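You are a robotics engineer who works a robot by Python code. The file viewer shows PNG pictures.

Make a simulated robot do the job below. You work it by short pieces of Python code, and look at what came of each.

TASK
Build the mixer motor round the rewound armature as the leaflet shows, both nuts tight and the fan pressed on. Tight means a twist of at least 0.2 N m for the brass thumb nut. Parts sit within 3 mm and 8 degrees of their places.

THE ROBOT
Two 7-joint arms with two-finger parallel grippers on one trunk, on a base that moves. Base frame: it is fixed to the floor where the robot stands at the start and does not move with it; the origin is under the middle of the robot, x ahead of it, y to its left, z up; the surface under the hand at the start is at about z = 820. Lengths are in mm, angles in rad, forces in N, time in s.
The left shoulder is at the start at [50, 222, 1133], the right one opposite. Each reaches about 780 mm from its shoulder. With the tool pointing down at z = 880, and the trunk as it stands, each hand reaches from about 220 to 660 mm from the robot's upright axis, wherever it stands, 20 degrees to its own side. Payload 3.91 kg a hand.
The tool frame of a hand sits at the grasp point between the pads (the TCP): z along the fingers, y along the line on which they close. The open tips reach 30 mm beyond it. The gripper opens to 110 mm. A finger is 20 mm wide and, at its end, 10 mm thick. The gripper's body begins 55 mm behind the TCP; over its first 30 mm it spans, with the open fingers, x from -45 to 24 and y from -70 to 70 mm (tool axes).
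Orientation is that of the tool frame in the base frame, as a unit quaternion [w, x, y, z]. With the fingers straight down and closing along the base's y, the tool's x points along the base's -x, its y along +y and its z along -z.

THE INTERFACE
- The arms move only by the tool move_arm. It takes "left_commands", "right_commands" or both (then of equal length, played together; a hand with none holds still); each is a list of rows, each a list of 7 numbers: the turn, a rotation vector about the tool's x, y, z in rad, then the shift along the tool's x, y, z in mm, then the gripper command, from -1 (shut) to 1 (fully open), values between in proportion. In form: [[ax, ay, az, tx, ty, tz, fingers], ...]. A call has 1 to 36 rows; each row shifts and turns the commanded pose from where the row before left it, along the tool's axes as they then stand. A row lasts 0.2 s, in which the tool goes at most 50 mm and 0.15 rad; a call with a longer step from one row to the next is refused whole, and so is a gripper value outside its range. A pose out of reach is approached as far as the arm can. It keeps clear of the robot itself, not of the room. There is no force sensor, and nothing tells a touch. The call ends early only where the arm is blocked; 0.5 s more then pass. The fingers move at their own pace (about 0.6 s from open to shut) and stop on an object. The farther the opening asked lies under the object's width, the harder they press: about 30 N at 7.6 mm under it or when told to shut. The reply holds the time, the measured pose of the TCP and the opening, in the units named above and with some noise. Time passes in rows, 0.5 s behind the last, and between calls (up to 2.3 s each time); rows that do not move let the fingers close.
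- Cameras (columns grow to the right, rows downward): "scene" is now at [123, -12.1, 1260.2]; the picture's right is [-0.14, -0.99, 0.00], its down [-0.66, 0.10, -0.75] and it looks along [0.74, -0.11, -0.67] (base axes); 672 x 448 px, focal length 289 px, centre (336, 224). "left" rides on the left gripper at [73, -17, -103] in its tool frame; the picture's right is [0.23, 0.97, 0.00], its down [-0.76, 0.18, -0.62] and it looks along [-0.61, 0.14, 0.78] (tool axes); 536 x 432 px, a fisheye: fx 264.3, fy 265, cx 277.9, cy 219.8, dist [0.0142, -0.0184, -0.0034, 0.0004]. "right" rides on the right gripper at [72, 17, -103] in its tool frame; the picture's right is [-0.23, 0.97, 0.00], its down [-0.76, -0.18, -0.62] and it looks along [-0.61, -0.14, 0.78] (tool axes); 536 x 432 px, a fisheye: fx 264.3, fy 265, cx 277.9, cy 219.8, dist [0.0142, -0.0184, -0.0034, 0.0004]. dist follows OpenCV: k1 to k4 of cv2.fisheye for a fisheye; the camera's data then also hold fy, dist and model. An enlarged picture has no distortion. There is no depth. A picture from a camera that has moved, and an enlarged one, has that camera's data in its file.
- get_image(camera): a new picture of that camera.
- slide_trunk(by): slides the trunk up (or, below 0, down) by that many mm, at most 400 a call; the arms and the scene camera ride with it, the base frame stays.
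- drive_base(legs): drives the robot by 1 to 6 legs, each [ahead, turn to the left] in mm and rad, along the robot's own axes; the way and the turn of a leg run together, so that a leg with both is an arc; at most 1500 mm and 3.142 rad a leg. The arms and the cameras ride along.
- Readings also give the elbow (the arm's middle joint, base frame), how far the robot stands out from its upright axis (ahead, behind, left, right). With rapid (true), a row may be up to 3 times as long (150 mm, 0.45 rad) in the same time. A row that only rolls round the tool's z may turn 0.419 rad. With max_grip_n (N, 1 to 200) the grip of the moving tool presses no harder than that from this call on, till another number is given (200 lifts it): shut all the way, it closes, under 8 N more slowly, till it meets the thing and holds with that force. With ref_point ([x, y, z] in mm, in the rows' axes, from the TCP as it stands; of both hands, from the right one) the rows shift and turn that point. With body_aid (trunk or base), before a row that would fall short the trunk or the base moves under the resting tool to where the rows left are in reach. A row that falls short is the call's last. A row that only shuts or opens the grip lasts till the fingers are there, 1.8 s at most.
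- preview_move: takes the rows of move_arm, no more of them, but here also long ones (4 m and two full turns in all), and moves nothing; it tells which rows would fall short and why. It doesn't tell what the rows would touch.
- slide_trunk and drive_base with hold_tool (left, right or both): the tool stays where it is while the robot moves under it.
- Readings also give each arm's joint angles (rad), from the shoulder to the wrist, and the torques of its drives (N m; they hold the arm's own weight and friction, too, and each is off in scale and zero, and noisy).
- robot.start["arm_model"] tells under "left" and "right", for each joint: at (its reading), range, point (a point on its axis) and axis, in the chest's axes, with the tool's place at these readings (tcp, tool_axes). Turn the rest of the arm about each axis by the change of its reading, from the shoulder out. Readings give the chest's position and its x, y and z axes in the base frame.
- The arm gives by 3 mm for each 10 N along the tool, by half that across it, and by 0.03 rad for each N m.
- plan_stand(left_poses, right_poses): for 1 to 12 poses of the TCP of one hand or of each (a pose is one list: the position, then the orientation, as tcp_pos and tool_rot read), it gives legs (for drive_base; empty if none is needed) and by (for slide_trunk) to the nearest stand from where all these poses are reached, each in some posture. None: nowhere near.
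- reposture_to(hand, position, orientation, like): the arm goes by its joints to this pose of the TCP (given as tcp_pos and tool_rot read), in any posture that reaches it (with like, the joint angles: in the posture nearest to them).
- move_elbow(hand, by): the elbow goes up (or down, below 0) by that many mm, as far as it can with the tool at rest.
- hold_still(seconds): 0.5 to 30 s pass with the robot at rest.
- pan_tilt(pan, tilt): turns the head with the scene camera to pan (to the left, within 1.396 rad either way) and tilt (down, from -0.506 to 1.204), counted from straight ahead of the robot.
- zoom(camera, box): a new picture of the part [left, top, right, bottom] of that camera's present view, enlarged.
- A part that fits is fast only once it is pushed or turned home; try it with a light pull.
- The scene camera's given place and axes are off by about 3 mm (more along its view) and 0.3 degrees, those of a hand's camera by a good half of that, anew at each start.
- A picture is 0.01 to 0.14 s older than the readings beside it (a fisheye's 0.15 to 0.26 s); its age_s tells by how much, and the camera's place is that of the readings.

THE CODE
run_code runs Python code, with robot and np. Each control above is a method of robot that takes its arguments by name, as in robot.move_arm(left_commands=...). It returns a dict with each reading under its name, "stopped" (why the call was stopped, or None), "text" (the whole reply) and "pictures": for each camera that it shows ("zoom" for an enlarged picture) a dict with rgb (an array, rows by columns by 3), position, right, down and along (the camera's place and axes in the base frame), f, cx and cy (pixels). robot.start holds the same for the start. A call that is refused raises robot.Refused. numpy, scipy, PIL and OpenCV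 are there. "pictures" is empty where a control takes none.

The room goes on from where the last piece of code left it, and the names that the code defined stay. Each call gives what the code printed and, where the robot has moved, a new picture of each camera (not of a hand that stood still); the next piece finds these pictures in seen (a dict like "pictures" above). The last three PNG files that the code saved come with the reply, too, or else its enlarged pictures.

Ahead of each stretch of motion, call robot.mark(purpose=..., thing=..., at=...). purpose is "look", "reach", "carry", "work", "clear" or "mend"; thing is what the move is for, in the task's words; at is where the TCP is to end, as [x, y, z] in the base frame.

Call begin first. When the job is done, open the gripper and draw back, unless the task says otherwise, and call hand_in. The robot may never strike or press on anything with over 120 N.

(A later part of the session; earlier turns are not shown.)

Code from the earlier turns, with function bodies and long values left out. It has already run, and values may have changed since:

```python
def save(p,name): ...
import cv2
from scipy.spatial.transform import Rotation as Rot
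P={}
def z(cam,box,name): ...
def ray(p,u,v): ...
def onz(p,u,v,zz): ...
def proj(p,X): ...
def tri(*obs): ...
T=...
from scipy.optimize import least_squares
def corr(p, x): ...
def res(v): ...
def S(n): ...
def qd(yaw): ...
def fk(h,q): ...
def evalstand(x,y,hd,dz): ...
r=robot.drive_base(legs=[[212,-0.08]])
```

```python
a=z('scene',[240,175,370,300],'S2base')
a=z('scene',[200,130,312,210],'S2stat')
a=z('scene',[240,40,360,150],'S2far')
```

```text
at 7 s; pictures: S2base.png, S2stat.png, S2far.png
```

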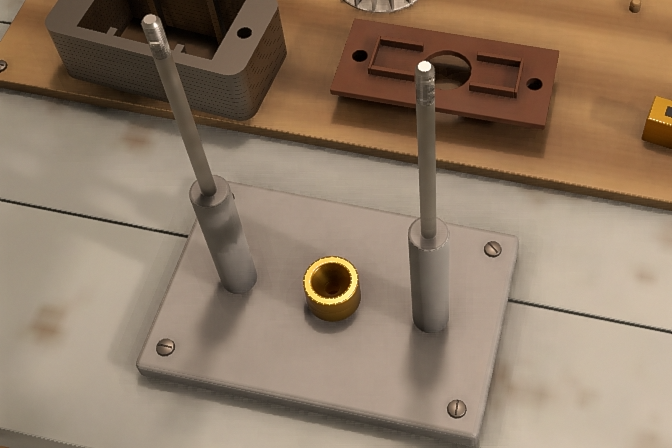

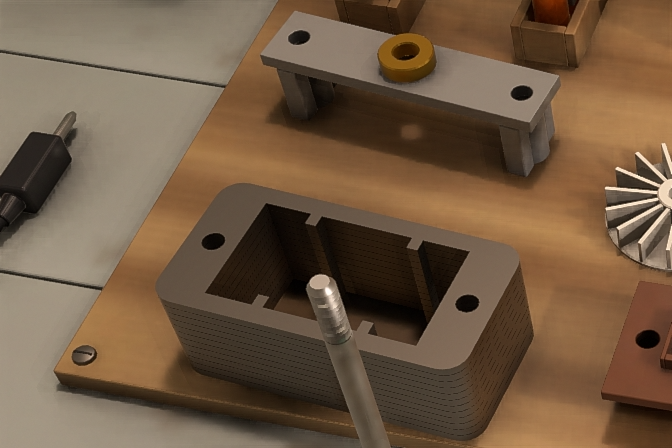

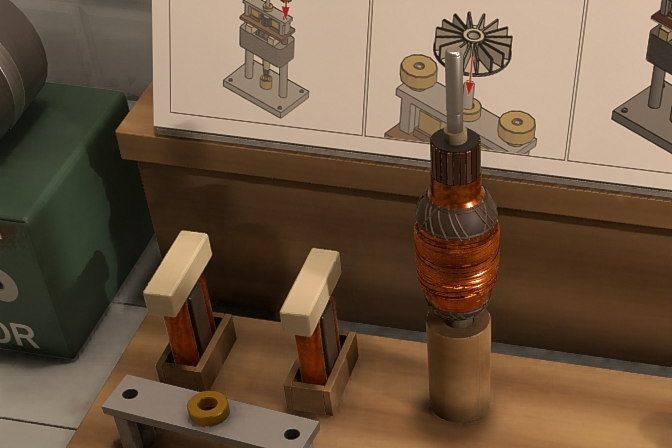

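```python
a=z('scene',[295,135,450,240],'S2r')
a=z('right',[280,75,400,210],'R2r')
a=z('left',[95,60,185,180],'L2r')
```

```text
at 7 s; pictures: S2r.png, R2r.png, L2r.png
```

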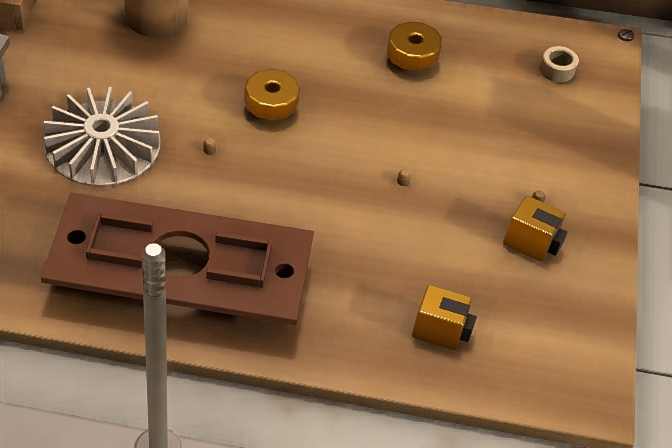

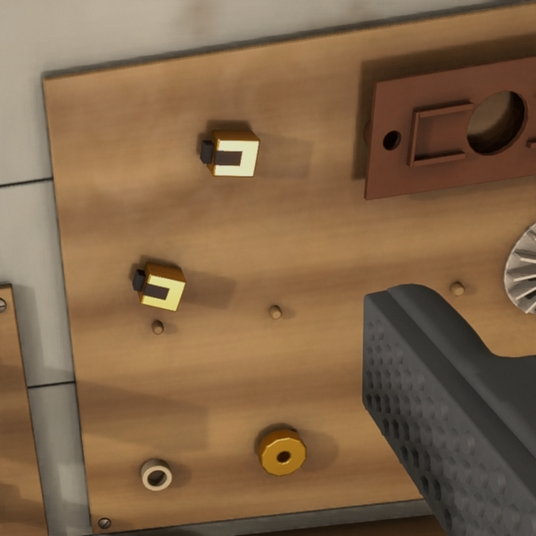

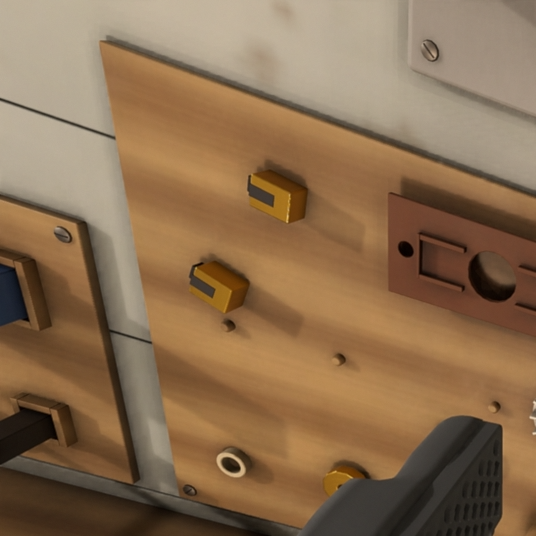

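```python
def add(k,*obs): T.setdefault(k,[]).extend(obs)
add('scr_nl',('L2base',470,266),('R2base',191,269),('S2base',165,347),('S1base',205,360))
add('scr_nr',('L2base',206,148),('R2base',47,297),('S2base',456,409),('S1base',426,410))
add('scr_fr',('L2base',200,351),('R2base',35,401),('S2base',492,249),('S1base',457,313),('L2r',430,50))
add('scr_fl',('L2base',432,441),('R2base',157,380),('R2l',232,30))
add('studL',('L2base',355,340),('S2base',150,20),('S2stat',319,282),('R2base',355,276),('S1base',242,37))
add('studR',('L2base',71,222),('S2base',425,66),('S2r',153,249),('S1base',438,70))
add('bush',('L2base',325,309),('S2base',331,281),('S1base',334,315))
add('stat_hL',('L2stat',363,244),('R2l',402,190),('S2stat',213,241))
add('stat_hR',('L2stat',138,146),('R2l',237,199),('S2stat',467,303))
add('fan',('L2plate',374,429),('R2l',91,346),('S2r',101,125))
add('plate_hR',('L2plate',115,154),('R2r',392,140),('S2r',284,271))
add('plate_hL',('L2plate',377,239),('R2l',114,230),('S2r',76,236))
add('trayscr',('L2stat',491,181),('R2l',461,110),('S2stat',84,354))
add('br_hR',('L2stat',122,403),('R2l',193,371),('S2stat',521,93))
add('br_hL',('L2stat',312,481),('R2l',326,368),('S2stat',299,37),('S0l',244,79))
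add('br_c',('L2stat',219,448),('R2l',265,373),('S2stat',405,51),('S0l',344,75))
add('trayscr2',('S2r',626,34),('R2r',104,523),('L2r',190,490),('S0r',532,68))
add('ring',('S2r',560,58),('R2r',156,476),('L2r',231,463),('S0r',470,91))
add('nut2',('S2r',415,38),('R2r',283,457),('S0r',325,87))
add('nut1',('S2r',272,87),('S0r',187,142),('S1base',492,100))
add('armtop',('S2far',454,48),('S0arm',398,42))
add('comtop',('S2far',455,141),('S0arm',407,117),('L2far',77,390))
# coil cap corners (top face): nl, nr, fr, fl
add('c1nl',('S2far',144,291),('L2far',449,320),('S0arm',121,284),('R2l',337,440))
add('c1nr',('S2far',170,297),('L2far',424,314),('S0arm',148,286),('R2l',312,442))
add('c1fr',('S2far',209,235),('L2far',392,395),('S0arm',179,236),('R2l',279,510))
add('c1fl',('S2far',184,231),('L2far',418,401),('S0arm',152,235),('R2l',302,507))
add('c2nl',('S2far',281,313),('L2far',307,282),('S0arm',258,287),('R2l',224,453))
add('c2nr',('S2far',309,316),('L2far',281,276),('S0arm',286,288),('R2l',199,455))
add('c2fr',('S2far',339,252),('L2far',259,361),('S0arm',310,237))
add('c2fl',('S2far',313,249),('L2far',286,367),('S0arm',283,237))
# stator window corners
add('sw_nr',('L2stat',180,100),('R2l',272,155),('S2stat',421,346))
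add('sw_nl',('L2stat',366,184),('R2l',411,146),('S2stat',206,293))
add('sw_fl',('L2stat',323,284),('R2l',364,231),('S2stat',267,204))
add('sw_fr',('L2stat',143,210),('R2l',237,238),('S2stat',469,251))
add('pl_nr',('L2plate',89,67),('R2r',375,83),('S2r',297,319))
add('pl_fr',('L2plate',89,218),('R2r',365,198),('S2r',314,231))
add('pl_nl',('L2plate',414,177),('R2l',142,182),('S2r',41,278))
add('pl_fl',('L2plate',393,312),('R2l',121,270),('S2r',71,194))
for k in ['peg1','peg2','shL','shR']: T.pop(k)
def shot(n): return P[n].get('shot',n[:2])
def BA(T,sp=0.7,sr=0.0015,verbose=True):
    names=[k for k in T if len({shot(o[0]) for o in T[k]})>1]
    shots=sorted({shot(o[0]) for k in names for o in T[k]}); ns=len(shots)
    X0=np.array([tri(*T[k])[0] for k in names])
    pics=sorted({o[0] for k in names for o in T[k]})
    def unpack(v):
        c={'S':v[:6],'L':v[6:12],'R':v[12:18]}; d=dict(zip(shots,v[18:18+6*ns].reshape(-1,6)))
        return c,d,v[18+6*ns:].reshape(-1,3)
    def res(v):
        c,d,X=unpack(v); r=[]
        Q={n:corr(P[n],c[n[0]]+d[shot(n)]) for n in pics}
        for k,x in zip(names,X):
            for n,u,w in T[k]: r+=list((proj(Q[n],x)-[u,w])/0.8)
        r+=list(c['S']/np.array([.005,.005,.005,3,3,5]))
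        for h in 'LR': r+=list(c[h]/np.array([.003,.003,.003,1.7,1.7,2.5]))
        for s_ in shots: r+=list(d[s_]/np.array([sr]*3+[sp]*3))
        return np.array(r)
    s=least_squares(res,np.r_[np.zeros(18+6*ns),X0.ravel()],x_scale='jac',loss='soft_l1',f_scale=2.5)
    c,d,X=unpack(s.x); M=dict(zip(names,X))
    if verbose:
        f=np.array([1000,1000,1000,1,1,1])
        for k in c: print(k,c[k]*f)
        for k in d: print(k,d[k]*f)
        for k in names:
            e=[np.linalg.norm(proj(corr(P[n],c[n[0]]+d[shot(n)]),M[k])-[u,w]) for n,u,w in T[k]]
            print(k,M[k],np.round(e,1))
    return c,d,M
CC,DD,M=BA(T)
def C(n): return corr(P[n],CC[n[0]]+DD.get(shot(n),np.zeros(6)))
```

```text
S [ 1.21  1.35 -2.42 -4.64  2.95 -5.53]
L [-4.36 -1.24 -0.08 -0.52 -0.09 -1.94]
R [ 0.13 -0.37 -0.34 -0.4   0.74  2.75]
L0 [-0.33 -0.54  0.27 -0.66  0.11 -0.42]
L2 [-0.62  0.23 -0.29  0.55 -0.12  0.27]
R0 [-0.41  0.73  0.14 -0.17  0.5  -0.08]
R2 [ 0.44 -0.83 -0.23  0.1  -0.37  0.28]
S0 [-0.63  0.51 -0.44 -0.4  -0.03 -0.19]
S1 [-0.01 -0.06 -0.34 -0.23  0.   -0.14]
S2 [ 0.76 -0.33  0.56  0.42  0.18  0.24]
scr_nl [486.4  125.8  832.08] [0.7 0.5 0.3 0.1 0.8 0.7 0.6]
scr_nr [464.56  -0.4  832.5 ] [0.6 0.6 0.5 0.2 0.8 1.4 0.4]
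scr_fr [541.55 -13.58 832.1 ] [0.5 0.7 0.1 1.  0.4 0.5 0.4]
scr_fl [563.34 112.4  832.1 ] [0.6 0.7 0.4 0.4 0.4]
studL [ 520.79   99.47 1001.8 ] [1.3 0.2 0.8 1.2 0.5 0.7 0.9 0.3]
studR [ 505.82   12.59 1002.04] [0.6 1.  0.4 0.6 0.6 0.2]
bush [514.05  55.98 847.22] [3.  1.3 0.9 0.8 1.2 1.1]
stat_hL [661.03 195.74 863.62] [0.9 0.1 1.  0.8 0.3 0.4]
stat_hR [638.47 110.2  863.93] [0.8 0.3 0.9 0.5 0.6]
fan [713.88  51.24 840.05] [1.  0.5 0.8 0.7 0.6 0.5]
plate_hR [626.28 -31.79 847.77] [0.4 0.5 0.4 0.7 0.5]
plate_hL [640.33  55.26 847.88] [0.4 0.4 0.5 0.7 0.7]
trayscr [640.96 244.47 828.42] [0.8 0.2 0.3 0.5 0.3 0.7]
br_hR [744.03 108.93 856.07] [0.6 0.8 1.  0.4 0.6]
br_hL [769.04 193.16 856.24] [0.7 0.7 0.6 0.9]
br_c [756.02 150.74 862.42] [0.8 0.7 1.1 0.7]
trayscr2 [ 800.84 -203.49  829.38] [0.4 0.5 0.4 0.2]
ring [ 772.37 -165.51  837.08] [0.8 1.2 0.3 0. ]
nut2 [777.7  -95.42 842.14] [0.5 0.5 0.1]
nut1 [741.37 -26.59 841.45] [0.  0.1 0.1]
armtop [820.41  32.06 999.16] [0.4 0.5]
comtop [804.4   31.24 968.86] [0.6 0.3 0.8]
c1nl [802.78 184.99 890.54] [1.1 1.5 0.3 0.9]
c1nr [802.35 172.41 888.21] [0.6 1.3 1.2 1.7]
c1fr [854.56 162.77 889.06] [1.  0.9 0.5 1.5]
c1fl [855.55 176.47 890.19] [2.4 1.  0.5 1.8]
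c2nl [790.39 115.77 890.4 ] [0.6 0.4 0.5 0.8]
c2nr [790.32 102.53 888.52] [0.7 1.1 0.9 1.6]
c2fr [843.1   93.65 888.89] [0.8 0.4 1.4]
c2fl [844.76 107.41 889.08] [0.3 0.3 0.6]
sw_nr [621.29 123.01 863.  ] [1.  1.9 3.2]
sw_nl [639.15 192.69 863.53] [0.6 0.3 0.4]
sw_fl [678.46 182.76 863.37] [0.8 0.5 1.1]
sw_fr [660.05 113.18 864.64] [1.1 1.2 1. ]
pl_nr [601.89 -36.96 846.79] [1.4 0.9 1.1]
pl_fr [648.35 -44.24 847.41] [0.4 1.1 0.5]
pl_nl [618.52  67.93 846.8 ] [0.3 0.9 0.3]
pl_fl [664.75  60.39 847.57] [0.2 1.8 1.3]
at 7 s; pictures: none, as the robot has not moved
```

```python
th=-np.deg2rad(9.8); B=np.array([513.8,56.0]); nv=np.array([np.cos(th),np.sin(th)]); uv=np.array([-np.sin(th),np.cos(th)])
def W(n,u,zz): return np.r_[B+n*nv+u*uv,zz]
def NU(X): d=np.array(X[:2])-B; return np.array([d@nv,d@uv,X[2]])
def Rd(yaw): return Rot.from_euler('z',yaw)*Rot.from_quat([0,1,0,0])
def q2R(q): return Rot.from_quat([q[1],q[2],q[3],q[0]])
CMD={}; LOG=[]
last=r
for h in ['left','right']:
    CMD[h]=dict(p=np.array(r[h+'_tcp_pos']),R=q2R(r[h+'_tool_rot']),g=1.0)
def G(w): return float(np.clip(w/55.0-1,-1,1))
def path(h,wps,vmax=42.0,wmax=0.135,blend=40.0,ramp=3,nmin=1):
    """wps: list of (pos, Rot or None, grip or None[, vmax]); corners rounded; returns rows and end state"""
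    c=CMD[h]; ps=[c['p']];Rs=[c['R']];gs=[c['g']];vs=[]
    for w in wps:
        ps.append(np.array(w[0],float)); Rs.append(w[1] if w[1] is not None else Rs[-1]); gs.append(w[2] if w[2] is not None else gs[-1]); vs.append(w[3] if len(w)>3 else vmax)
    rv=[np.zeros(3)]
    for i in range(1,len(ps)): rv.append((Rs[i]*Rs[i-1].inv()).as_rotvec())
    n=len(ps)-1
    # duration of each leg in rows, legs overlap at corners
    dur=[max(np.linalg.norm(ps[i+1]-ps[i])/vs[i],np.linalg.norm(rv[i+1])/wmax,0.3) for i in range(n)]
    t0=np.r_[0,np.cumsum(dur)]
    tb=ramp
    Tt=t0[-1]+tb; N=max(int(np.ceil(Tt)),nmin); ts=np.linspace(0,Tt,N+1)
    def frac(t,i):
        k=np.linspace(-tb,0,41); return np.clip((t+k-t0[i])/dur[i],0,1).mean() if tb>0 else np.clip((t-t0[i])/dur[i],0,1)
    rows=[];pp,RR=ps[0],Rs[0];pts=[]
    for t in ts[1:]:
        f=[frac(t,i) for i in range(n)]
        p=ps[0]+sum(f[i]*(ps[i+1]-ps[i]) for i in range(n)); R=Rs[0]
        for i in range(n): R=Rot.from_rotvec(f[i]*rv[i+1])*R
        g=gs[0]+sum(f[i]*(gs[i+1]-gs[i]) for i in range(n))
        rows.append([float(x) for x in np.r_[(RR.inv()*R).as_rotvec(),RR.inv().apply(p-pp),np.clip(g,-1,1)]]); pp,RR=p,R; pts.append(p)
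    return rows,np.array(pts)
def integ(h,rows):
    c=CMD[h]
    for w in rows:
        c['p']=c['p']+c['R'].apply(w[3:6]); c['R']=c['R']*Rot.from_rotvec(w[:3]); c['g']=w[6]
def report(r,h):
    c=CMD[h]; p=np.array(r[h+'_tcp_pos']); R=q2R(r[h+'_tool_rot'])
    print(h,'t',r['clock'],'pos',p,'nu',NU(p),'meas-cmd',p-c['p'],'rot mrad',(R*c['R'].inv()).as_rotvec()*1000,'w',r[h+'_width'],'\n   q',r[h+'_joint angles'],'tq',r[h+'_joint torques'],'stopped',r['stopped'])
def run(left=None,right=None,quiet=False,**kw):
    global last
    if left and right:
        n=max(len(left),len(right))
        left=left+[[0]*6+[left[-1][6]]]*(n-len(left)); right=right+[[0]*6+[right[-1][6]]]*(n-len(right))
    a={}
    if left: a['left_commands']=left
    if right: a['right_commands']=right
    r=robot.move_arm(**a,**kw); last=r
    for h,rows in (('left',left),('right',right)):
        if rows:
            integ(h,rows); LOG.append((h,CMD[h]['p'].copy(),CMD[h]['R'],{k:v for k,v in r.items() if k!='pictures'}))
            if not quiet: report(r,h)
    if r['stopped']: print('STOPPED',r['text'])
    return r
def go(h,wps,**kw):
    mk={k:kw.pop(k) for k in ['max_grip_n','quiet'] if k in kw}
    rows,_=path(h,wps,**kw); return run(**{h:rows},**mk)
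def grip(h,g,**kw): return run(**{h:[[0]*6+[g]]},**kw)
def prev(h,wps,**kw):
    rows,pts=path(h,wps,**kw); r=robot.preview_move(**{h+'_commands':rows}); print(len(rows),'rows',r['text']); return pts
c=C('L2stat')
for nm,pp in [('outer',[(152,66),(392,170),(118,219),(340,309),(120,120),(385,262)])]:
    for u_,w_ in pp:
        X=onz(c,u_,w_,863.7)-(M['stat_hL']+M['stat_hR'])/2; a=np.deg2rad(-14.78); print(Rot.from_euler('z',-a).apply(X))
print('hole',np.linalg.norm(onz(c,128,146,863.7)-onz(c,149,146,863.7)))
c=C('S2base'); print('stud',np.linalg.norm(onz(c,419,130,970)-onz(c,436,130,970)),'shoulder',NU(onz(c,428,233,903)),NU(onz(c,428,233,901)),NU(onz(c,209,191,903)),NU(onz(c,209,191,901)))
stat=(M['stat_hL']+M['stat_hR'])/2; ystat=np.deg2rad(-14.78)-np.pi/2
pts=prev('left',[(stat+[0,0,130],Rd(ystat),G(82)),(stat+[0,0,65],None,None)])
```

```text
[-26.52 -48.3   -0.08]
[-28.41  42.09  -0.08]
[ 27.61 -43.33  -0.08]
[26.41 46.44 -0.08]
[ -5.59 -53.08  -0.08]
[ 2.79 54.43 -0.08]
hole 7.480917595153247
stud 5.569573456312315 shoulder [ -0.09 -43.77 903.  ] [  1.07 -43.48 901.  ] [ -0.04  44.29 903.  ] [  1.12  45.11 901.  ]
18 rows every row is in reach
at 7 s; pictures: scene
```

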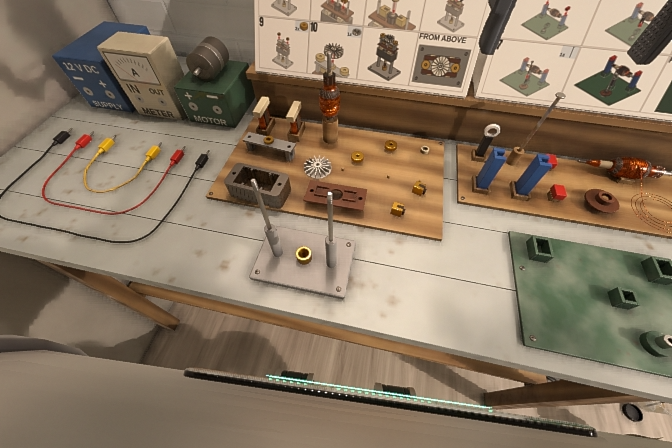

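```python
robot.mark(purpose='reach',thing='stator',at=[float(x) for x in stat+[0,0,15]])
r=go('left',[(stat+[0,0,130],Rd(ystat),G(82)),(stat+[0,0,65],None,None)])
def Z(cam,name,X,half=None,mm=None,shot_=None):
    """zoom on a world point"""
    p=robot.get_image(camera=cam)['pictures'][cam]
    u,v=proj(corr(p,CC[cam[0].upper()]),X)
    if mm: half=mm/np.linalg.norm(np.array(X)-p['position'])*p['f']
    H,Wd=p['rgb'].shape[:2]
    hx=half*(1.5 if cam=='scene' else 1)
    box=[max(0,u-hx),max(0,v-half),min(Wd,u+hx),min(H,v+half)]
    q=z(cam,box,name); q['shot']=shot_ or name[:3]
    return q
Z('left','L03a',stat,mm=75)
```

```text
left t 11.5 pos [646.4 154.6 928.2] nu [113.88 119.73 928.2 ] meas-cmd [-3.35  1.63 -0.58] rot mrad [ 0.36  2.81 -0.23] w 81.9 
   q [1.635, 0.827, -1.703, 1.843, 1.592, -1.475, -0.744] tq [10.87, -0.14, 5.68, -0.07, -0.03, -0.03, 0.12] stopped None
at 12 s; pictures: scene, left, L03a.png
```

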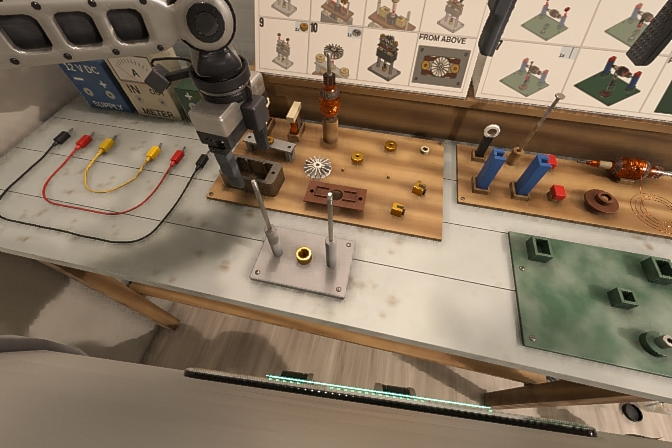

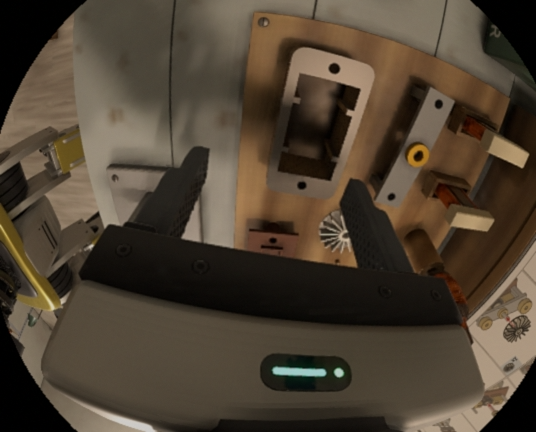

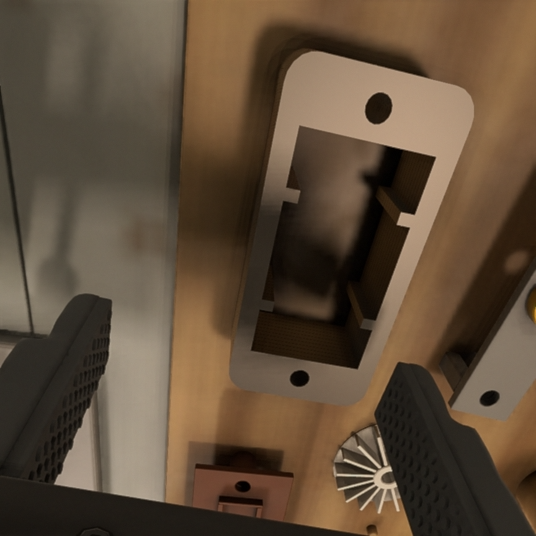

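```python
r=robot.get_image(camera='left'); print(r['text'])
Z('left','L03b',M['br_c']+[30,-10,10],mm=95)
Z('left','L03c',M['trayscr'],mm=40)
def blob(n,u,v,rad=16,dark=True,frac=0.5):
    """sub-pixel centre of a dark (or light) spot near u,v"""
    im=P[n]['rgb'].astype(float).mean(2); u0,v0=int(round(u)),int(round(v))
    y0,x0=max(0,v0-rad),max(0,u0-rad); s=im[y0:v0+rad+1,x0:u0+rad+1]
    if not dark: s=255-s
    core=np.median(s[v0-y0-1:v0-y0+2,u0-x0-1:u0-x0+2]); rim=np.median(np.r_[s[0],s[-1],s[:,0],s[:,-1]])
    m=(s<core+(rim-core)*frac).astype(np.uint8)
    k,lab=cv2.connectedComponents(m); m=lab==lab[v0-y0,u0-x0]
    import scipy.ndimage as ndi
    m=ndi.binary_fill_holes(m); ys,xs=np.nonzero(m)
    return round(xs.mean()+x0,1),round(ys.mean()+y0,1),len(xs)
print(blob('L03a',378,108,24),blob('L03a',299,378),blob('L03a',489,398),blob('L03a',242,486,12))
for k,uv_ in [('stat_hL',(378,108)),('stat_hR',(299,378)),('br_hR',(489,398)),('plate_hL',(242,486))]:
    print(k,onz(C('L03a'),*uv_,M[k][2])-M[k])
```

```text
taken
(np.float64(378.1), np.float64(107.9), 651) (np.float64(299.1), np.float64(378.1), 242) (np.float64(489.1), np.float64(397.9), 225) (np.float64(242.4), np.float64(486.2), 137)
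stat_hL [21.46 14.95  0.  ]
stat_hR [24.46 14.88  0.  ]
br_hR [-2.61 -0.72  0.  ]
plate_hL [-2.38 -0.83  0.  ]
at 12 s; pictures: L03b.png, L03c.png
```

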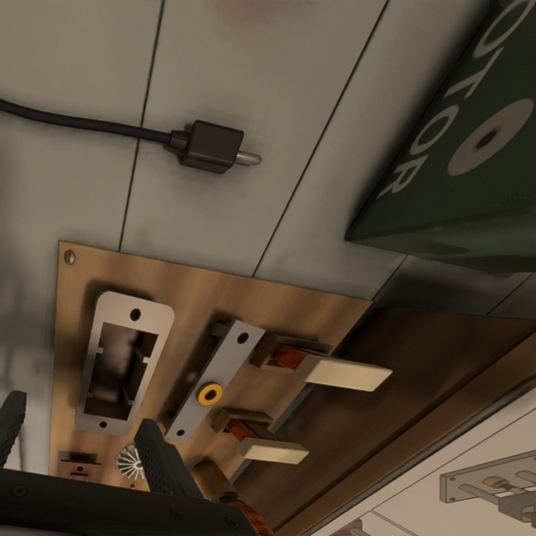

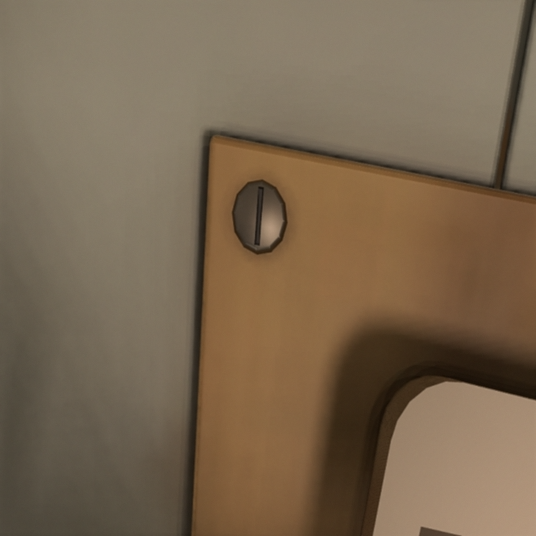

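```python
a=z('scene',[200,130,312,210],'S03a'); a['shot']='S2'
a=z('right',[400,70,500,210],'R03a'); a['shot']='R2'
print(last['text'])
```

```text
clock: 11.5
left_tcp_pos: [646.4, 154.6, 928.2]
left_tool_rot: [-0.001, 0.792, 0.61, -0.001]
left_width: 81.9
left_joint angles: [1.635, 0.827, -1.703, 1.843, 1.592, -1.475, -0.744]
left_joint torques: [10.87, -0.14, 5.68, -0.07, -0.03, -0.03, 0.12]
left_elbow: [498.1, 397.6, 1144.3]
right_tcp_pos: [565.3, -177.9, 1151.9]
right_tool_rot: [0.001, 0.038, 0.999, 0.0]
right_width: 110.1
right_joint angles: [1.868, 0.635, -1.225, 1.792, -1.189, 2.009, -1.855]
right_joint torques: [16.63, 0.04, 7.06, -0.9, 0.15, -0.04, 0.08]
right_elbow: [457.2, -411.9, 1214.9]
left joints allow a turn about the tool's z of: [2.269, -3.665]
trunk travel left (down, up): [-375.0, 107.0]
robot x, y, heading: [200.3, -8.3, -0.072]
stands out: [494.0, 293.0, 492.0, 451.0]
chest position: [198.9, -7.7, 1133.1]
chest axes: [[0.997, -0.0768, 0.0], [0.0768, 0.997, 0.0], [0.0, 0.0, 1.0]]
head pan, tilt: [0.122, 0.979]
at 12 s; pictures: S03a.png, R03a.png
```

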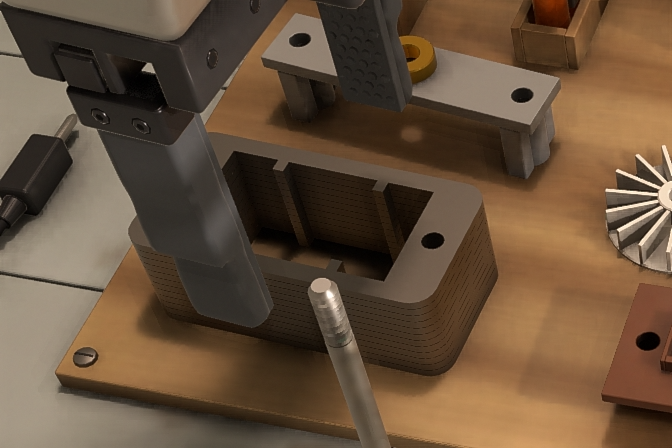

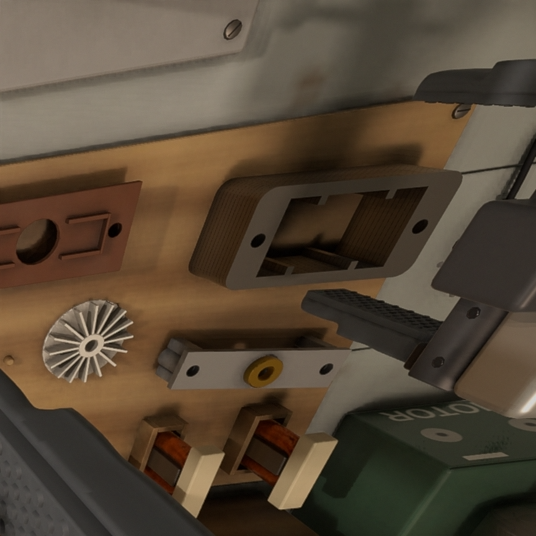

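```python
add('st2_hL',('L03a',378.1,107.9),('R03a',419,226))
add('st2_hR',('L03a',299.1,378.1),('R03a',258,240),('S03a',432,240))
add('br_hR',('L03a',489.1,397.9)); add('plate_hL',('L03a',242.4,486.2)); add('trayscr',('L03c',259,216))
add('br_hL',('L03b',243,338)); add('br_c',('L03b',209,394))
add('pl_nl',('L03a',196,467)); add('pl_fl',('L03a',293,476))
P['S03a']['shot']='S3';P['R03a']['shot']='R3'
for k,u_,w_ in [('br_hR',521,95),('br_hL',299,39),('trayscr',85,356),('plate_hL',648,341),('studL',321,285)]: add(k,('S03a',u_,w_))
for k,u_,w_ in [('br_hR',193,371),('br_hL',326,368),('plate_hL',114,230),('scr_fl',232,30),('fan',91,346)]: add(k,('R03a',u_,w_))
CC,DD,M=BA(T,verbose=False)
f6=np.array([1000,1000,1000,1,1,1])
for k in CC: print(k,CC[k]*f6)
print(DD['L03']*f6)
for k in ['st2_hL','st2_hR','studL','studR','bush','br_hR','br_hL']: print(k,M[k])
d=M['st2_hL']-M['st2_hR']; print(np.degrees(np.arctan2(d[0],d[1])),np.linalg.norm(d))
def tcp_from_cam(n,h):
    """TCP pose implied by the adjusted camera of picture n"""
    q=corr(P[n],DD.get(shot(n),np.zeros(6))); return q['position']-P[n]['position']
print(tcp_from_cam('L03a','left'))
```

```text
S [ 0.38  1.39 -3.04 -4.62  3.54 -6.47]
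L [-2.91 -1.09 -0.07 -0.13 -0.52 -2.82]
R [ 1.29 -0.64 -0.84 -0.62  0.14  2.02]
[ 0.23 -0.02  0.71  0.17  0.04 -0.26]
st2_hL [683.32 211.91 863.6 ]
st2_hR [663.65 126.06 864.05]
studL [ 519.52   99.55 1001.9 ]
studR [ 504.57   12.65 1002.17]
bush [512.57  56.   847.37]
br_hR [742.44 109.12 855.97]
br_hL [767.55 193.39 856.04]
12.90709564833268 88.07786461948739
[0.18 0.12 0.23]
at 12 s; pictures: none, as the robot has not moved
```

```python
def updB():
    global B
    B=(M['studL'][:2]+M['studR'][:2]+2*M['bush'][:2]+sum(M[k][:2] for k in ['scr_nl','scr_nr','scr_fl','scr_fr']))/8
updB(); print(B)
def sync(h,r=None):
    r=r or last; CMD[h]['p']=np.array(r[h+'_tcp_pos']); CMD[h]['R']=q2R(r[h+'_tool_rot'])
CMD['left']['p']=np.array(last['left_tcp_pos'])
stat=(M['st2_hL']+M['st2_hR'])/2; ystat=np.deg2rad(-12.9)-np.pi/2
robot.mark(purpose='reach',thing='stator',at=[float(x) for x in stat+[0,0,15]])
wps=[(stat+[0,0,55],Rd(ystat),G(78),16),(stat+[0,0,15],None,None,12)]
print(path('left',wps,ramp=2)[1])
r=go('left',wps,ramp=2)
Z('left','L04a',stat,mm=75)
```

```text
[512.39  56.06]
[[649.33 156.15 927.19]
 [657.79 160.65 924.26]
 [668.11 166.13 918.94]
 [673.06 168.76 910.62]
 [673.48 168.99 899.84]
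 [673.48 168.99 888.94]
 [673.48 168.99 881.42]
 [673.48 168.99 878.82]]
left t 13.4 pos [674.8 167.2 878.8] nu [141.13 137.16 878.8 ] meas-cmd [ 1.32 -1.79 -0.02] rot mrad [-2.49  3.13 -5.85] w 78.3 
   q [1.529, 0.798, -1.728, 1.696, 1.522, -1.388, -0.819] tq [11.81, 0.8, 5.15, -0.01, -0.08, -0.01, 0.04] stopped None
at 13 s; pictures: scene, left, L04a.png
```

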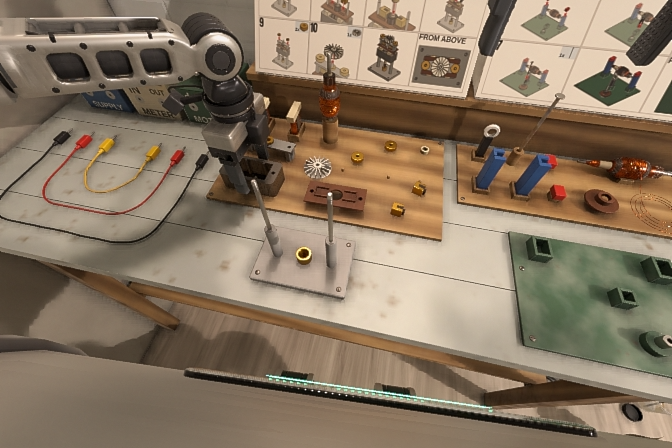

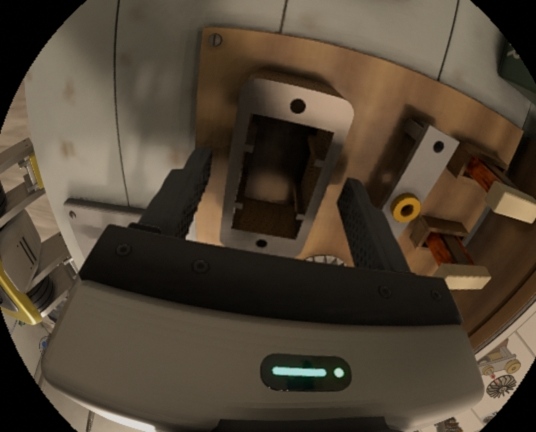

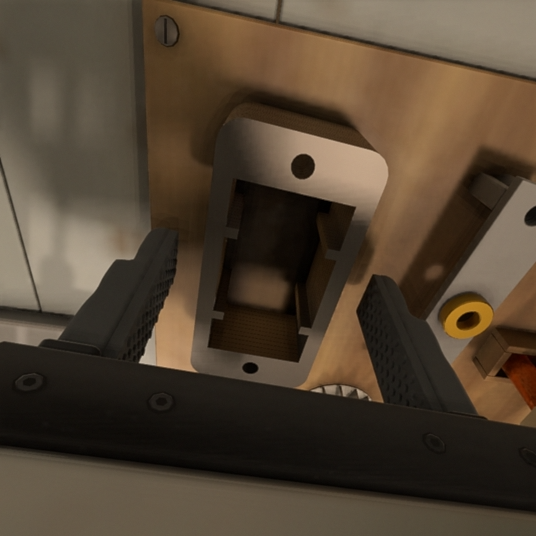

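```python
def camT(p): return np.array(p['position'],float),Rot.from_matrix(np.array([p['right'],p['down'],p['along']],float).T)
CL={'left':[],'right':[]}
for h in CL:
    CL[h].append((camT(robot.start['pictures'][h]),np.array(robot.start[h+'_tcp_pos']),q2R(robot.start[h+'_tool_rot'])))
CL['left'].append((camT(P['L2']),np.array([590.4,163.9,1186.0]),q2R([0.0,0.038,0.999,0.001])))
CL['right'].append((camT(P['R2']),np.array([565.3,-177.9,1151.9]),q2R([0.001,0.038,0.999,0.0])))
for n,l in (('L03a',LOG[0]),('L04a',LOG[1])): CL['left'].append((camT(P[n]),np.array(l[3]['left_tcp_pos']),q2R(l[3]['left_tool_rot'])))
for h in CL:
    for (cp,cR),p,R in CL[h]: print(h,R.inv().apply(cp-p),(R.inv()*cR).as_rotvec()*1000)
print(P['L04a']['position']-P['L03a']['position'])
print(blob('L04a',302,166,20),blob('L04a',250,367,12))
for k,uv_ in [('st2_hL',(302.5,166)),('st2_hR',(250,367.5)),('br_c',(467,317)),('trayscr',(166,31))]:
    print(k,onz(C('L04a'),*uv_,M[k][2])-M[k])
```

```text
left [  71.83  -16.36 -103.5 ] [-565.44 -447.98 1288.03]
left [  72.58  -17.36 -103.93] [-563.7  -449.36 1289.47]
left [  71.45  -16.68 -103.08] [-572.43 -450.21 1290.61]
left [  73.    -16.98 -101.99] [-567.83 -449.64 1286.9 ]
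right [  72.3   15.1 -103.2] [-477.27 -602.82 1725.11]
right [  73.11   15.88 -105.85] [-477.11 -602.12 1724.63]
[ 26.5  14.5 -50.7]
(np.float64(302.3), np.float64(166.1), 473) (np.float64(249.8), np.float64(367.6), 137)
st2_hL [0.37 2.43 0.  ]
st2_hR [0.71 4.1  0.  ]
br_c [-1.59  5.64  0.  ]
trayscr [0.82 1.95 0.  ]
at 13 s; pictures: none, as the robot has not moved
```

```python
r=grip('left',-1)
if 50<r['left_width']<58:
    robot.mark(purpose='carry',thing='stator',at=[float(x) for x in W(0,0,954)])
    wps=[(stat+[0,0,70],None,None,25),(W(75,70,1071),Rd(th-np.pi/2),None,35),(W(0,0,1069),None,None,28)]
    print(np.array([NU(p) for p in path('left',wps)[1]]))
    r=go('left',wps)
    Z('left','L05a',W(0,0,1040),mm=80)
    Z('scene','S05a',W(0,0,1010),mm=60)
    Z('right','R05a',W(0,0,1010),mm=70)
```

```text
left t 14.5 pos [675.2 166.5 877.7] nu [141.64 136.54 877.7 ] meas-cmd [ 1.72 -2.49 -1.12] rot mrad [ 2.2   6.87 -3.04] w 53.9 
   q [1.529, 0.792, -1.728, 1.691, 1.524, -1.393, -0.819] tq [11.05, 0.01, 5.59, 1.01, -0.05, 0.41, -0.04] stopped None
[[ 139.53  138.7   882.97]
 [ 139.53  138.7   894.81]
 [ 138.27  137.36  914.7 ]
 [ 132.93  131.68  940.48]
 [ 123.42  121.55  967.5 ]
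 [ 110.53  107.82  995.47]
 [  97.33   93.77 1023.54]
 [  83.29   79.15 1048.03]
 [  67.14   63.1  1063.53]
 [  48.87   45.63 1069.98]
 [  29.08   27.14 1069.78]
 [  13.08   12.21 1069.35]
 [   3.39    3.17 1069.09]
 [  -0.      0.   1069.  ]]
left t 17.8 pos [ 515.8   55.3 1070.4] nu [   3.49   -0.17 1070.4 ] meas-cmd [ 3.41 -0.76  1.4 ] rot mrad [ 1.29 -1.53 -0.29] w 53.9 
   q [1.955, 0.595, -1.499, 2.124, 1.991, -1.642, -0.11] tq [10.69, 0.04, 6.12, -3.16, 0.03, 0.0, 0.1] stopped None
at 18 s; pictures: scene, left, L05a.png, S05a.png, R05a.png
```

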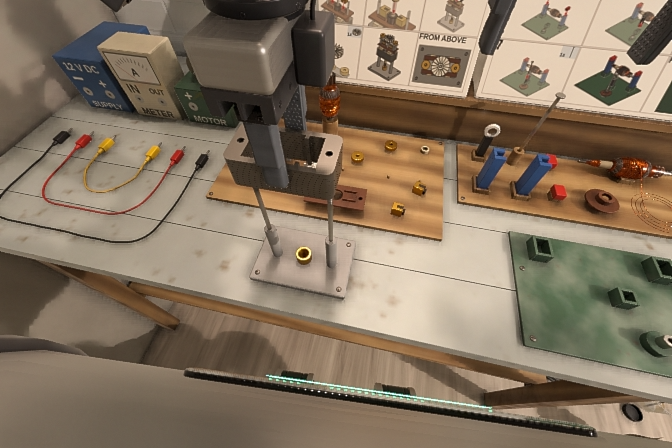

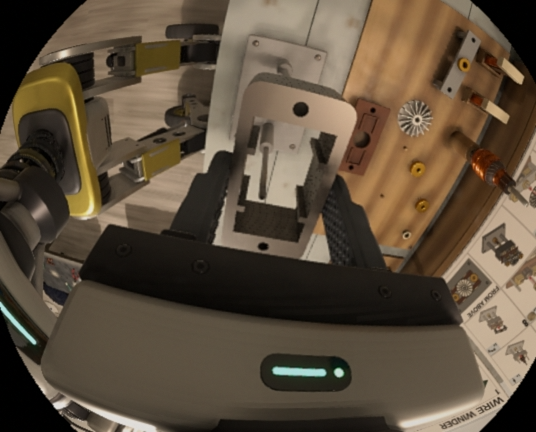

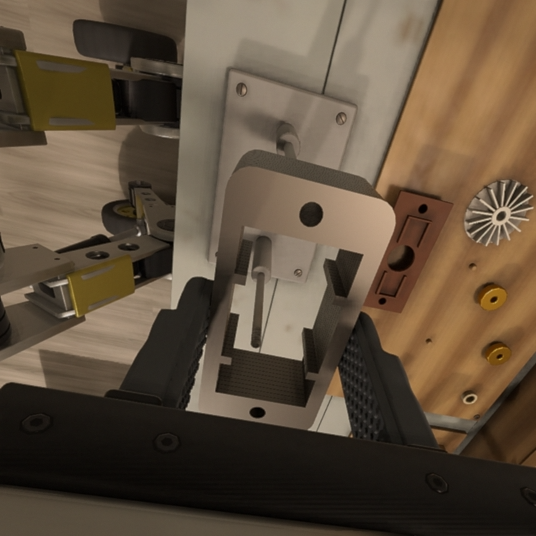

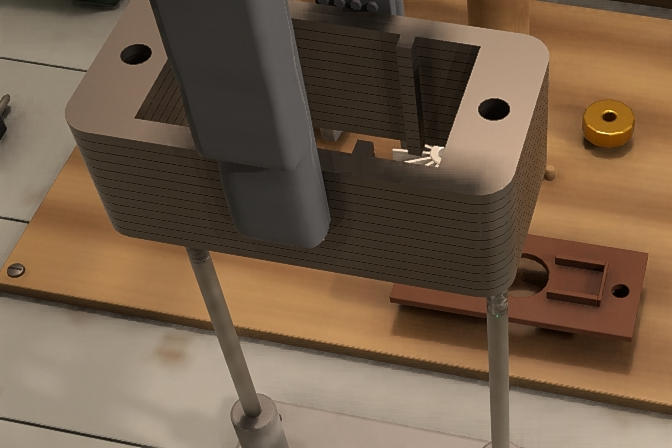

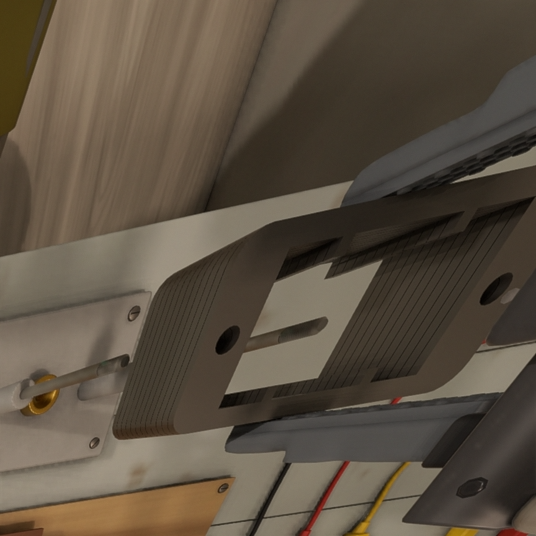

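```python
def pnp(obs,sp=1.2,sr=0.003,verbose=True):
    """obs: list of (picture,key,u,v) of one shot; stores the pose correction"""
    n0=obs[0][0]; c=CC[n0[0]]
    def res(d):
        r=[]
        for n,k,u,w in obs:
            X=M[k] if isinstance(k,str) else np.array(k)
            sg=np.hypot(0.7,0.2*P[n]['f']/np.linalg.norm(X-P[n]['position']))
            r+=list((proj(corr(P[n],c+d),X)-[u,w])/sg)
        return np.r_[r,d/np.array([sr]*3+[sp]*3)]
    s=least_squares(res,np.zeros(6),x_scale='jac',loss='soft_l1',f_scale=2.0); DD[shot(n0)]=s.x
    if verbose: print(shot(n0),s.x*f6,'res',np.round([np.linalg.norm(proj(C(n),M[k] if isinstance(k,str) else k)-[u,w]) for n,k,u,w in obs],1))
def triC(*obs): return tri(*[(C(n),u,w) for n,u,w in obs])
def ob(n,**kw): return [(n,k,*v) for k,v in kw.items()]
Z('scene','S05b',W(0,0,850),mm=65)
Z('left','L05b',W(0,20,900),mm=110)
print(blob('L05a',311,213,20),blob('L05a',257,412,12),blob('S05a',136,54,24),blob('S05a',493,109,24),blob('R05a',228,340,22),blob('R05a',496,288,26))
```

```text
(np.float64(310.7), np.float64(214.1), 465) (np.float64(256.9), np.float64(412.1), 133) (np.float64(135.5), np.float64(53.9), 501) (np.float64(493.6), np.float64(108.9), 547) (np.float64(227.2), np.float64(339.6), 424) (np.float64(495.6), np.float64(288.5), 516)
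at 18 s; pictures: S05b.png, L05b.png
```

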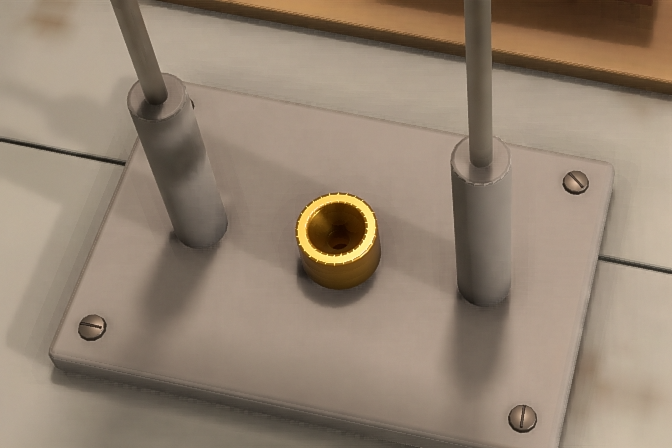

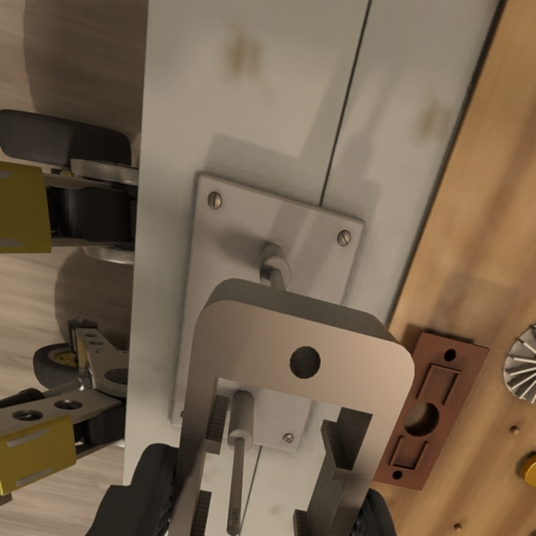

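```python
def addp(n,**kw):
    for k,v in kw.items(): add(k,(n,*v))
addp('L05a',scr_nl=(241.5,89),scr_fl=(341.5,118.5),scr_fr=(298.5,272.5),plate_hL=(423,209),plate_hR=(382.5,301),fan=(501,216),nut1=(494,298),nut2=(501,355),ring=(470,398.5),h5L=(310.7,214.1),h5R=(256.9,412.1))
addp('S05a',trayscr=(16,270),plate_hR=(620.5,291),nut1=(609,116),h5L=(135.5,53.9),h5R=(493.6,108.9))
addp('S05b',scr_nl=(92,327),scr_nr=(522,418),scr_fr=(575,182),bush=(336.5,229))
addp('R05a',scr_nl=(133.5,313),scr_fl=(94.5,442.5),trayscr=(223,488),studL=(325,321),h5L=(495.6,288.5),h5R=(227.2,339.6))
CC,DD,M=BA(T,sp=1.0,sr=0.002,verbose=False); updB()
for k in CC: print(k,CC[k]*f6)
for k in ['L05','S05','R05']: print(k,DD[k]*f6)
for k in ['h5L','h5R','studL','studR','bush']: print(k,M[k],NU(M[k]),[round(float(np.linalg.norm(proj(C(n),M[k])-[u,w])),1) for n,u,w in T[k]])
print(proj(C('L05a'),M['studR']),proj(C('R05a'),M['studR']))
```

```text
S [ 0.42  0.67 -3.33 -4.1   3.68 -6.58]
L [-3.07 -0.69  0.25 -0.23 -0.87 -3.48]
R [ 1.19 -0.77 -1.23 -0.72  0.06  1.62]
L05 [ 0.58 -0.79  1.23  0.52 -0.31 -0.96]
S05 [ 0.1  -0.88  0.24  0.42  0.05  0.62]
R05 [ 0.69 -0.32 -0.01 -0.05 -0.06  0.26]
h5L [ 522.93   99.36 1055.84] [   3.31   44.64 1055.84] [0.2, 0.2, 0.1]
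h5R [ 508.24   12.32 1055.87] [   3.66  -43.63 1055.87] [0.4, 0.2, 0.2]
studL [ 518.99   99.37 1002.19] [  -0.56   43.98 1002.19] [1.5, 0.3, 0.7, 1.4, 0.7, 0.5, 0.7, 0.5, 0.3, 0.6]
studR [ 504.2    12.5  1002.33] [  -0.35  -44.14 1002.33] [0.6, 0.8, 0.4, 0.6, 0.6, 0.2]
bush [512.24  55.89 847.3 ] [  0.18  -0.02 847.3 ] [3.1, 1.2, 0.7, 0.8, 1.0, 1.4, 0.4]
[254.1  345.71] [126.08 358.58]
at 18 s; pictures: none, as the robot has not moved
```

```python
def dW(n,u,zz): return np.r_[n*nv+u*uv,zz]
def rel(h,n,u,zz,v=8,g=None,yaw=0,**kw):
    c=CMD[h]; R=Rot.from_euler('z',yaw)*c['R']
    kw.setdefault('ramp',1.5)
    return go(h,[(c['p']+dW(n,u,zz),R,g,v)],**kw)
r=rel('left',-3.9,-0.55,-13.5)
Z('left','L06a',W(0,0,1025),mm=80)
Z('scene','S06a',W(0,0,1005),mm=60)
Z('right','R06a',W(0,0,1005),mm=70)
```

```text
left t 19.1 pos [ 510.9   55.5 1055.7] nu [  -1.07   -0.63 1055.7 ] meas-cmd [ 2.45 -0.68  0.2 ] rot mrad [ 1.29 -1.53  2.53] w 53.9 
   q [1.93, 0.6, -1.515, 2.164, 1.962, -1.616, -0.084] tq [10.63, -0.14, 6.45, -2.81, -0.06, -0.07, 0.01] stopped None
at 19 s; pictures: scene, left, L06a.png, S06a.png, R06a.png
```

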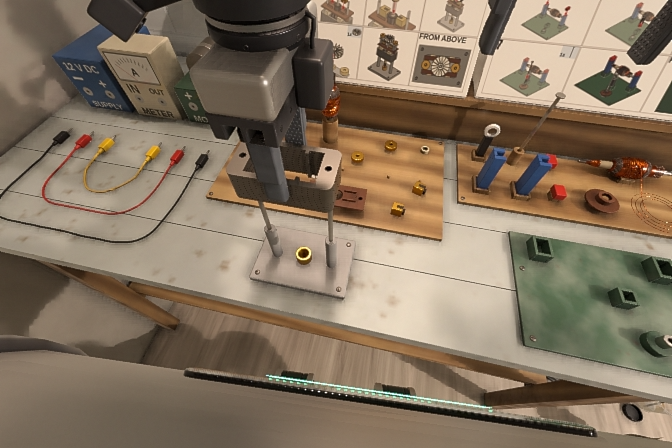

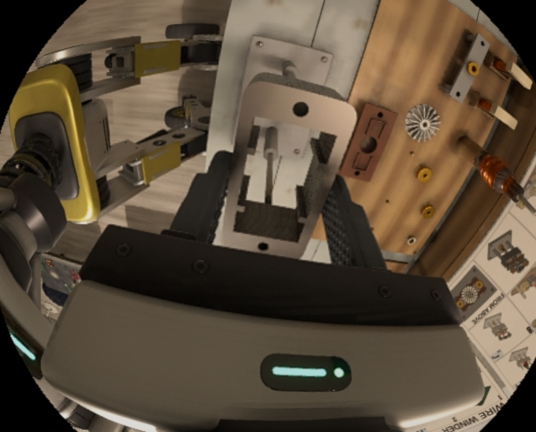

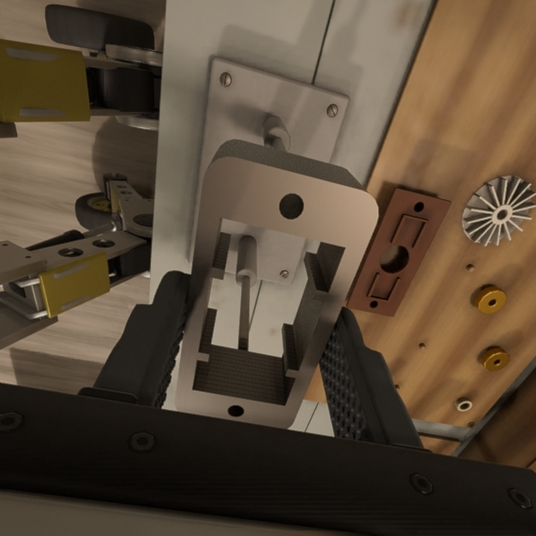

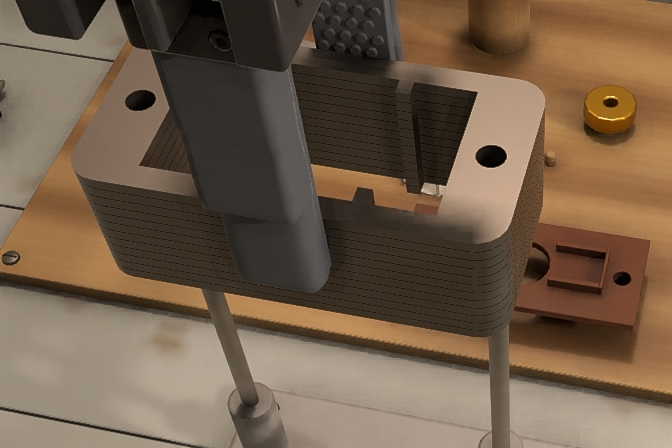

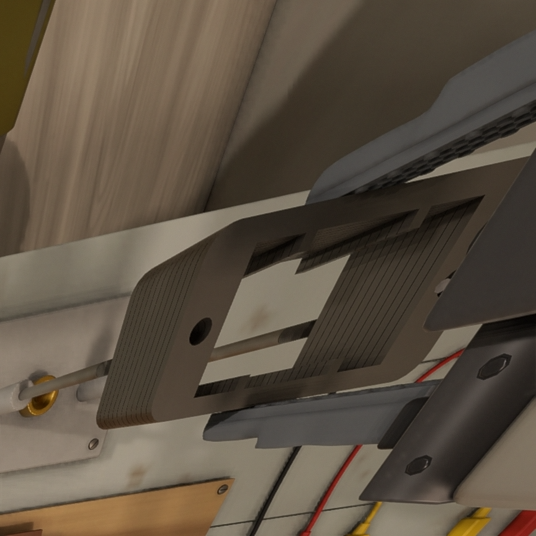

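```python
def like(n,ref):
    """correction that gives picture n the adjusted pose of ref"""
    q=C(ref); p=P[n]; R=np.array([p['right'],p['down'],p['along']],float).T; R2=np.array([q['right'],q['down'],q['along']]).T
    return np.r_[Rot.from_matrix(R.T@R2).as_rotvec(),R.T@(q['position']-p['position'])]-CC[n[0]]
def pnp(obs,sp=1.2,sr=0.003,ref=None,verbose=True):
    n0=obs[0][0]; c=CC[n0[0]]; d0=np.zeros(6)
    if ref: d0=like(n0,ref); sp=0.3; sr=0.0008
    def res(d):
        r=[]
        for n,k,u,w in obs:
            X=M[k] if isinstance(k,str) else np.array(k)
            sg=np.hypot(0.6,0.15*P[n]['f']/np.linalg.norm(X-P[n]['position']))
            r+=list((proj(corr(P[n],c+d),X)-[u,w])/sg)
        return np.r_[r,(d-d0)/np.array([sr]*3+[sp]*3)]
    s=least_squares(res,d0,x_scale='jac',loss='soft_l1',f_scale=2.0); DD[shot(n0)]=s.x
    if verbose: print(shot(n0),(s.x-d0)*f6,'res',np.round([np.linalg.norm(proj(C(n),M[k] if isinstance(k,str) else k)-[u,w]) for n,k,u,w in obs],1))
def bl(n,u,v,rad=20,**kw): b=blob(n,u,v,rad,**kw); return (n,b[0],b[1])
def show(nm,*obs):
    X,e=triC(*obs); print(nm,'nuz',NU(X),e); return X
pnp(ob('L06a',scr_nl=(225.5,79),scr_fl=(332.5,110.5),scr_fr=(284,274),plate_hL=(418,206.5),plate_hR=(374,304),fan=(502,215),nut1=(492.5,300.5),nut2=(497.5,360.5),ring=(464,405.5)))
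pnp(ob('S06a',trayscr=(11,258),plate_hR=(621.5,278.5),nut1=(610.5,102)),ref='S05a')
pnp(ob('R06a',scr_fl=(93,444),trayscr=(222,489.5)),ref='R05a')
show('hL',bl('L06a',291,205),bl('S06a',140,100,24))
show('hR',bl('L06a',235,410,12),bl('S06a',491,156,24),bl('R06a',200,331))
```

```text
L06 [ 0.55  0.65  1.46  0.03 -0.5  -0.19] res [0.3 0.2 0.5 0.6 0.6 0.8 1.  0.5 0.2]
S06 [ 0.08 -0.    0.24  0.05 -0.02 -0.06] res [0.5 0.6 0.3]
R06 [ 0.15  0.05 -0.14 -0.02 -0.05 -0.03] res [0.1 0.1]
hL nuz [  -2.13   44.48 1041.58] [0.17, 0.17]
hR nuz [  -1.86  -43.92 1041.84] [0.07, 0.03, 0.07]
at 19 s; pictures: none, as the robot has not moved
```

```python
c=CMD['left']['p']
r=go('left',[(c+dW(1.3,-0.3,-0.5),None,None,1.0),(c+dW(1.3,-0.3,-10),None,None,3.0)],ramp=1)
Z('left','L07a',W(0,0,1020),mm=80)
Z('scene','S07a',W(0,0,1005),mm=60)
Z('right','R07a',W(0,0,1005),mm=70)
```

```text
left t 20.6 pos [ 513.1   55.  1046.8] nu [   1.18   -0.75 1046.8 ] meas-cmd [ 3.42 -0.67  1.3 ] rot mrad [ 1.29 -1.53 -0.29] w 53.9 
   q [1.911, 0.595, -1.529, 2.168, 1.932, -1.604, -0.08] tq [10.75, -0.33, 5.75, -2.74, 0.02, 0.12, 0.05] stopped None
at 21 s; pictures: scene, left, L07a.png, S07a.png, R07a.png
```

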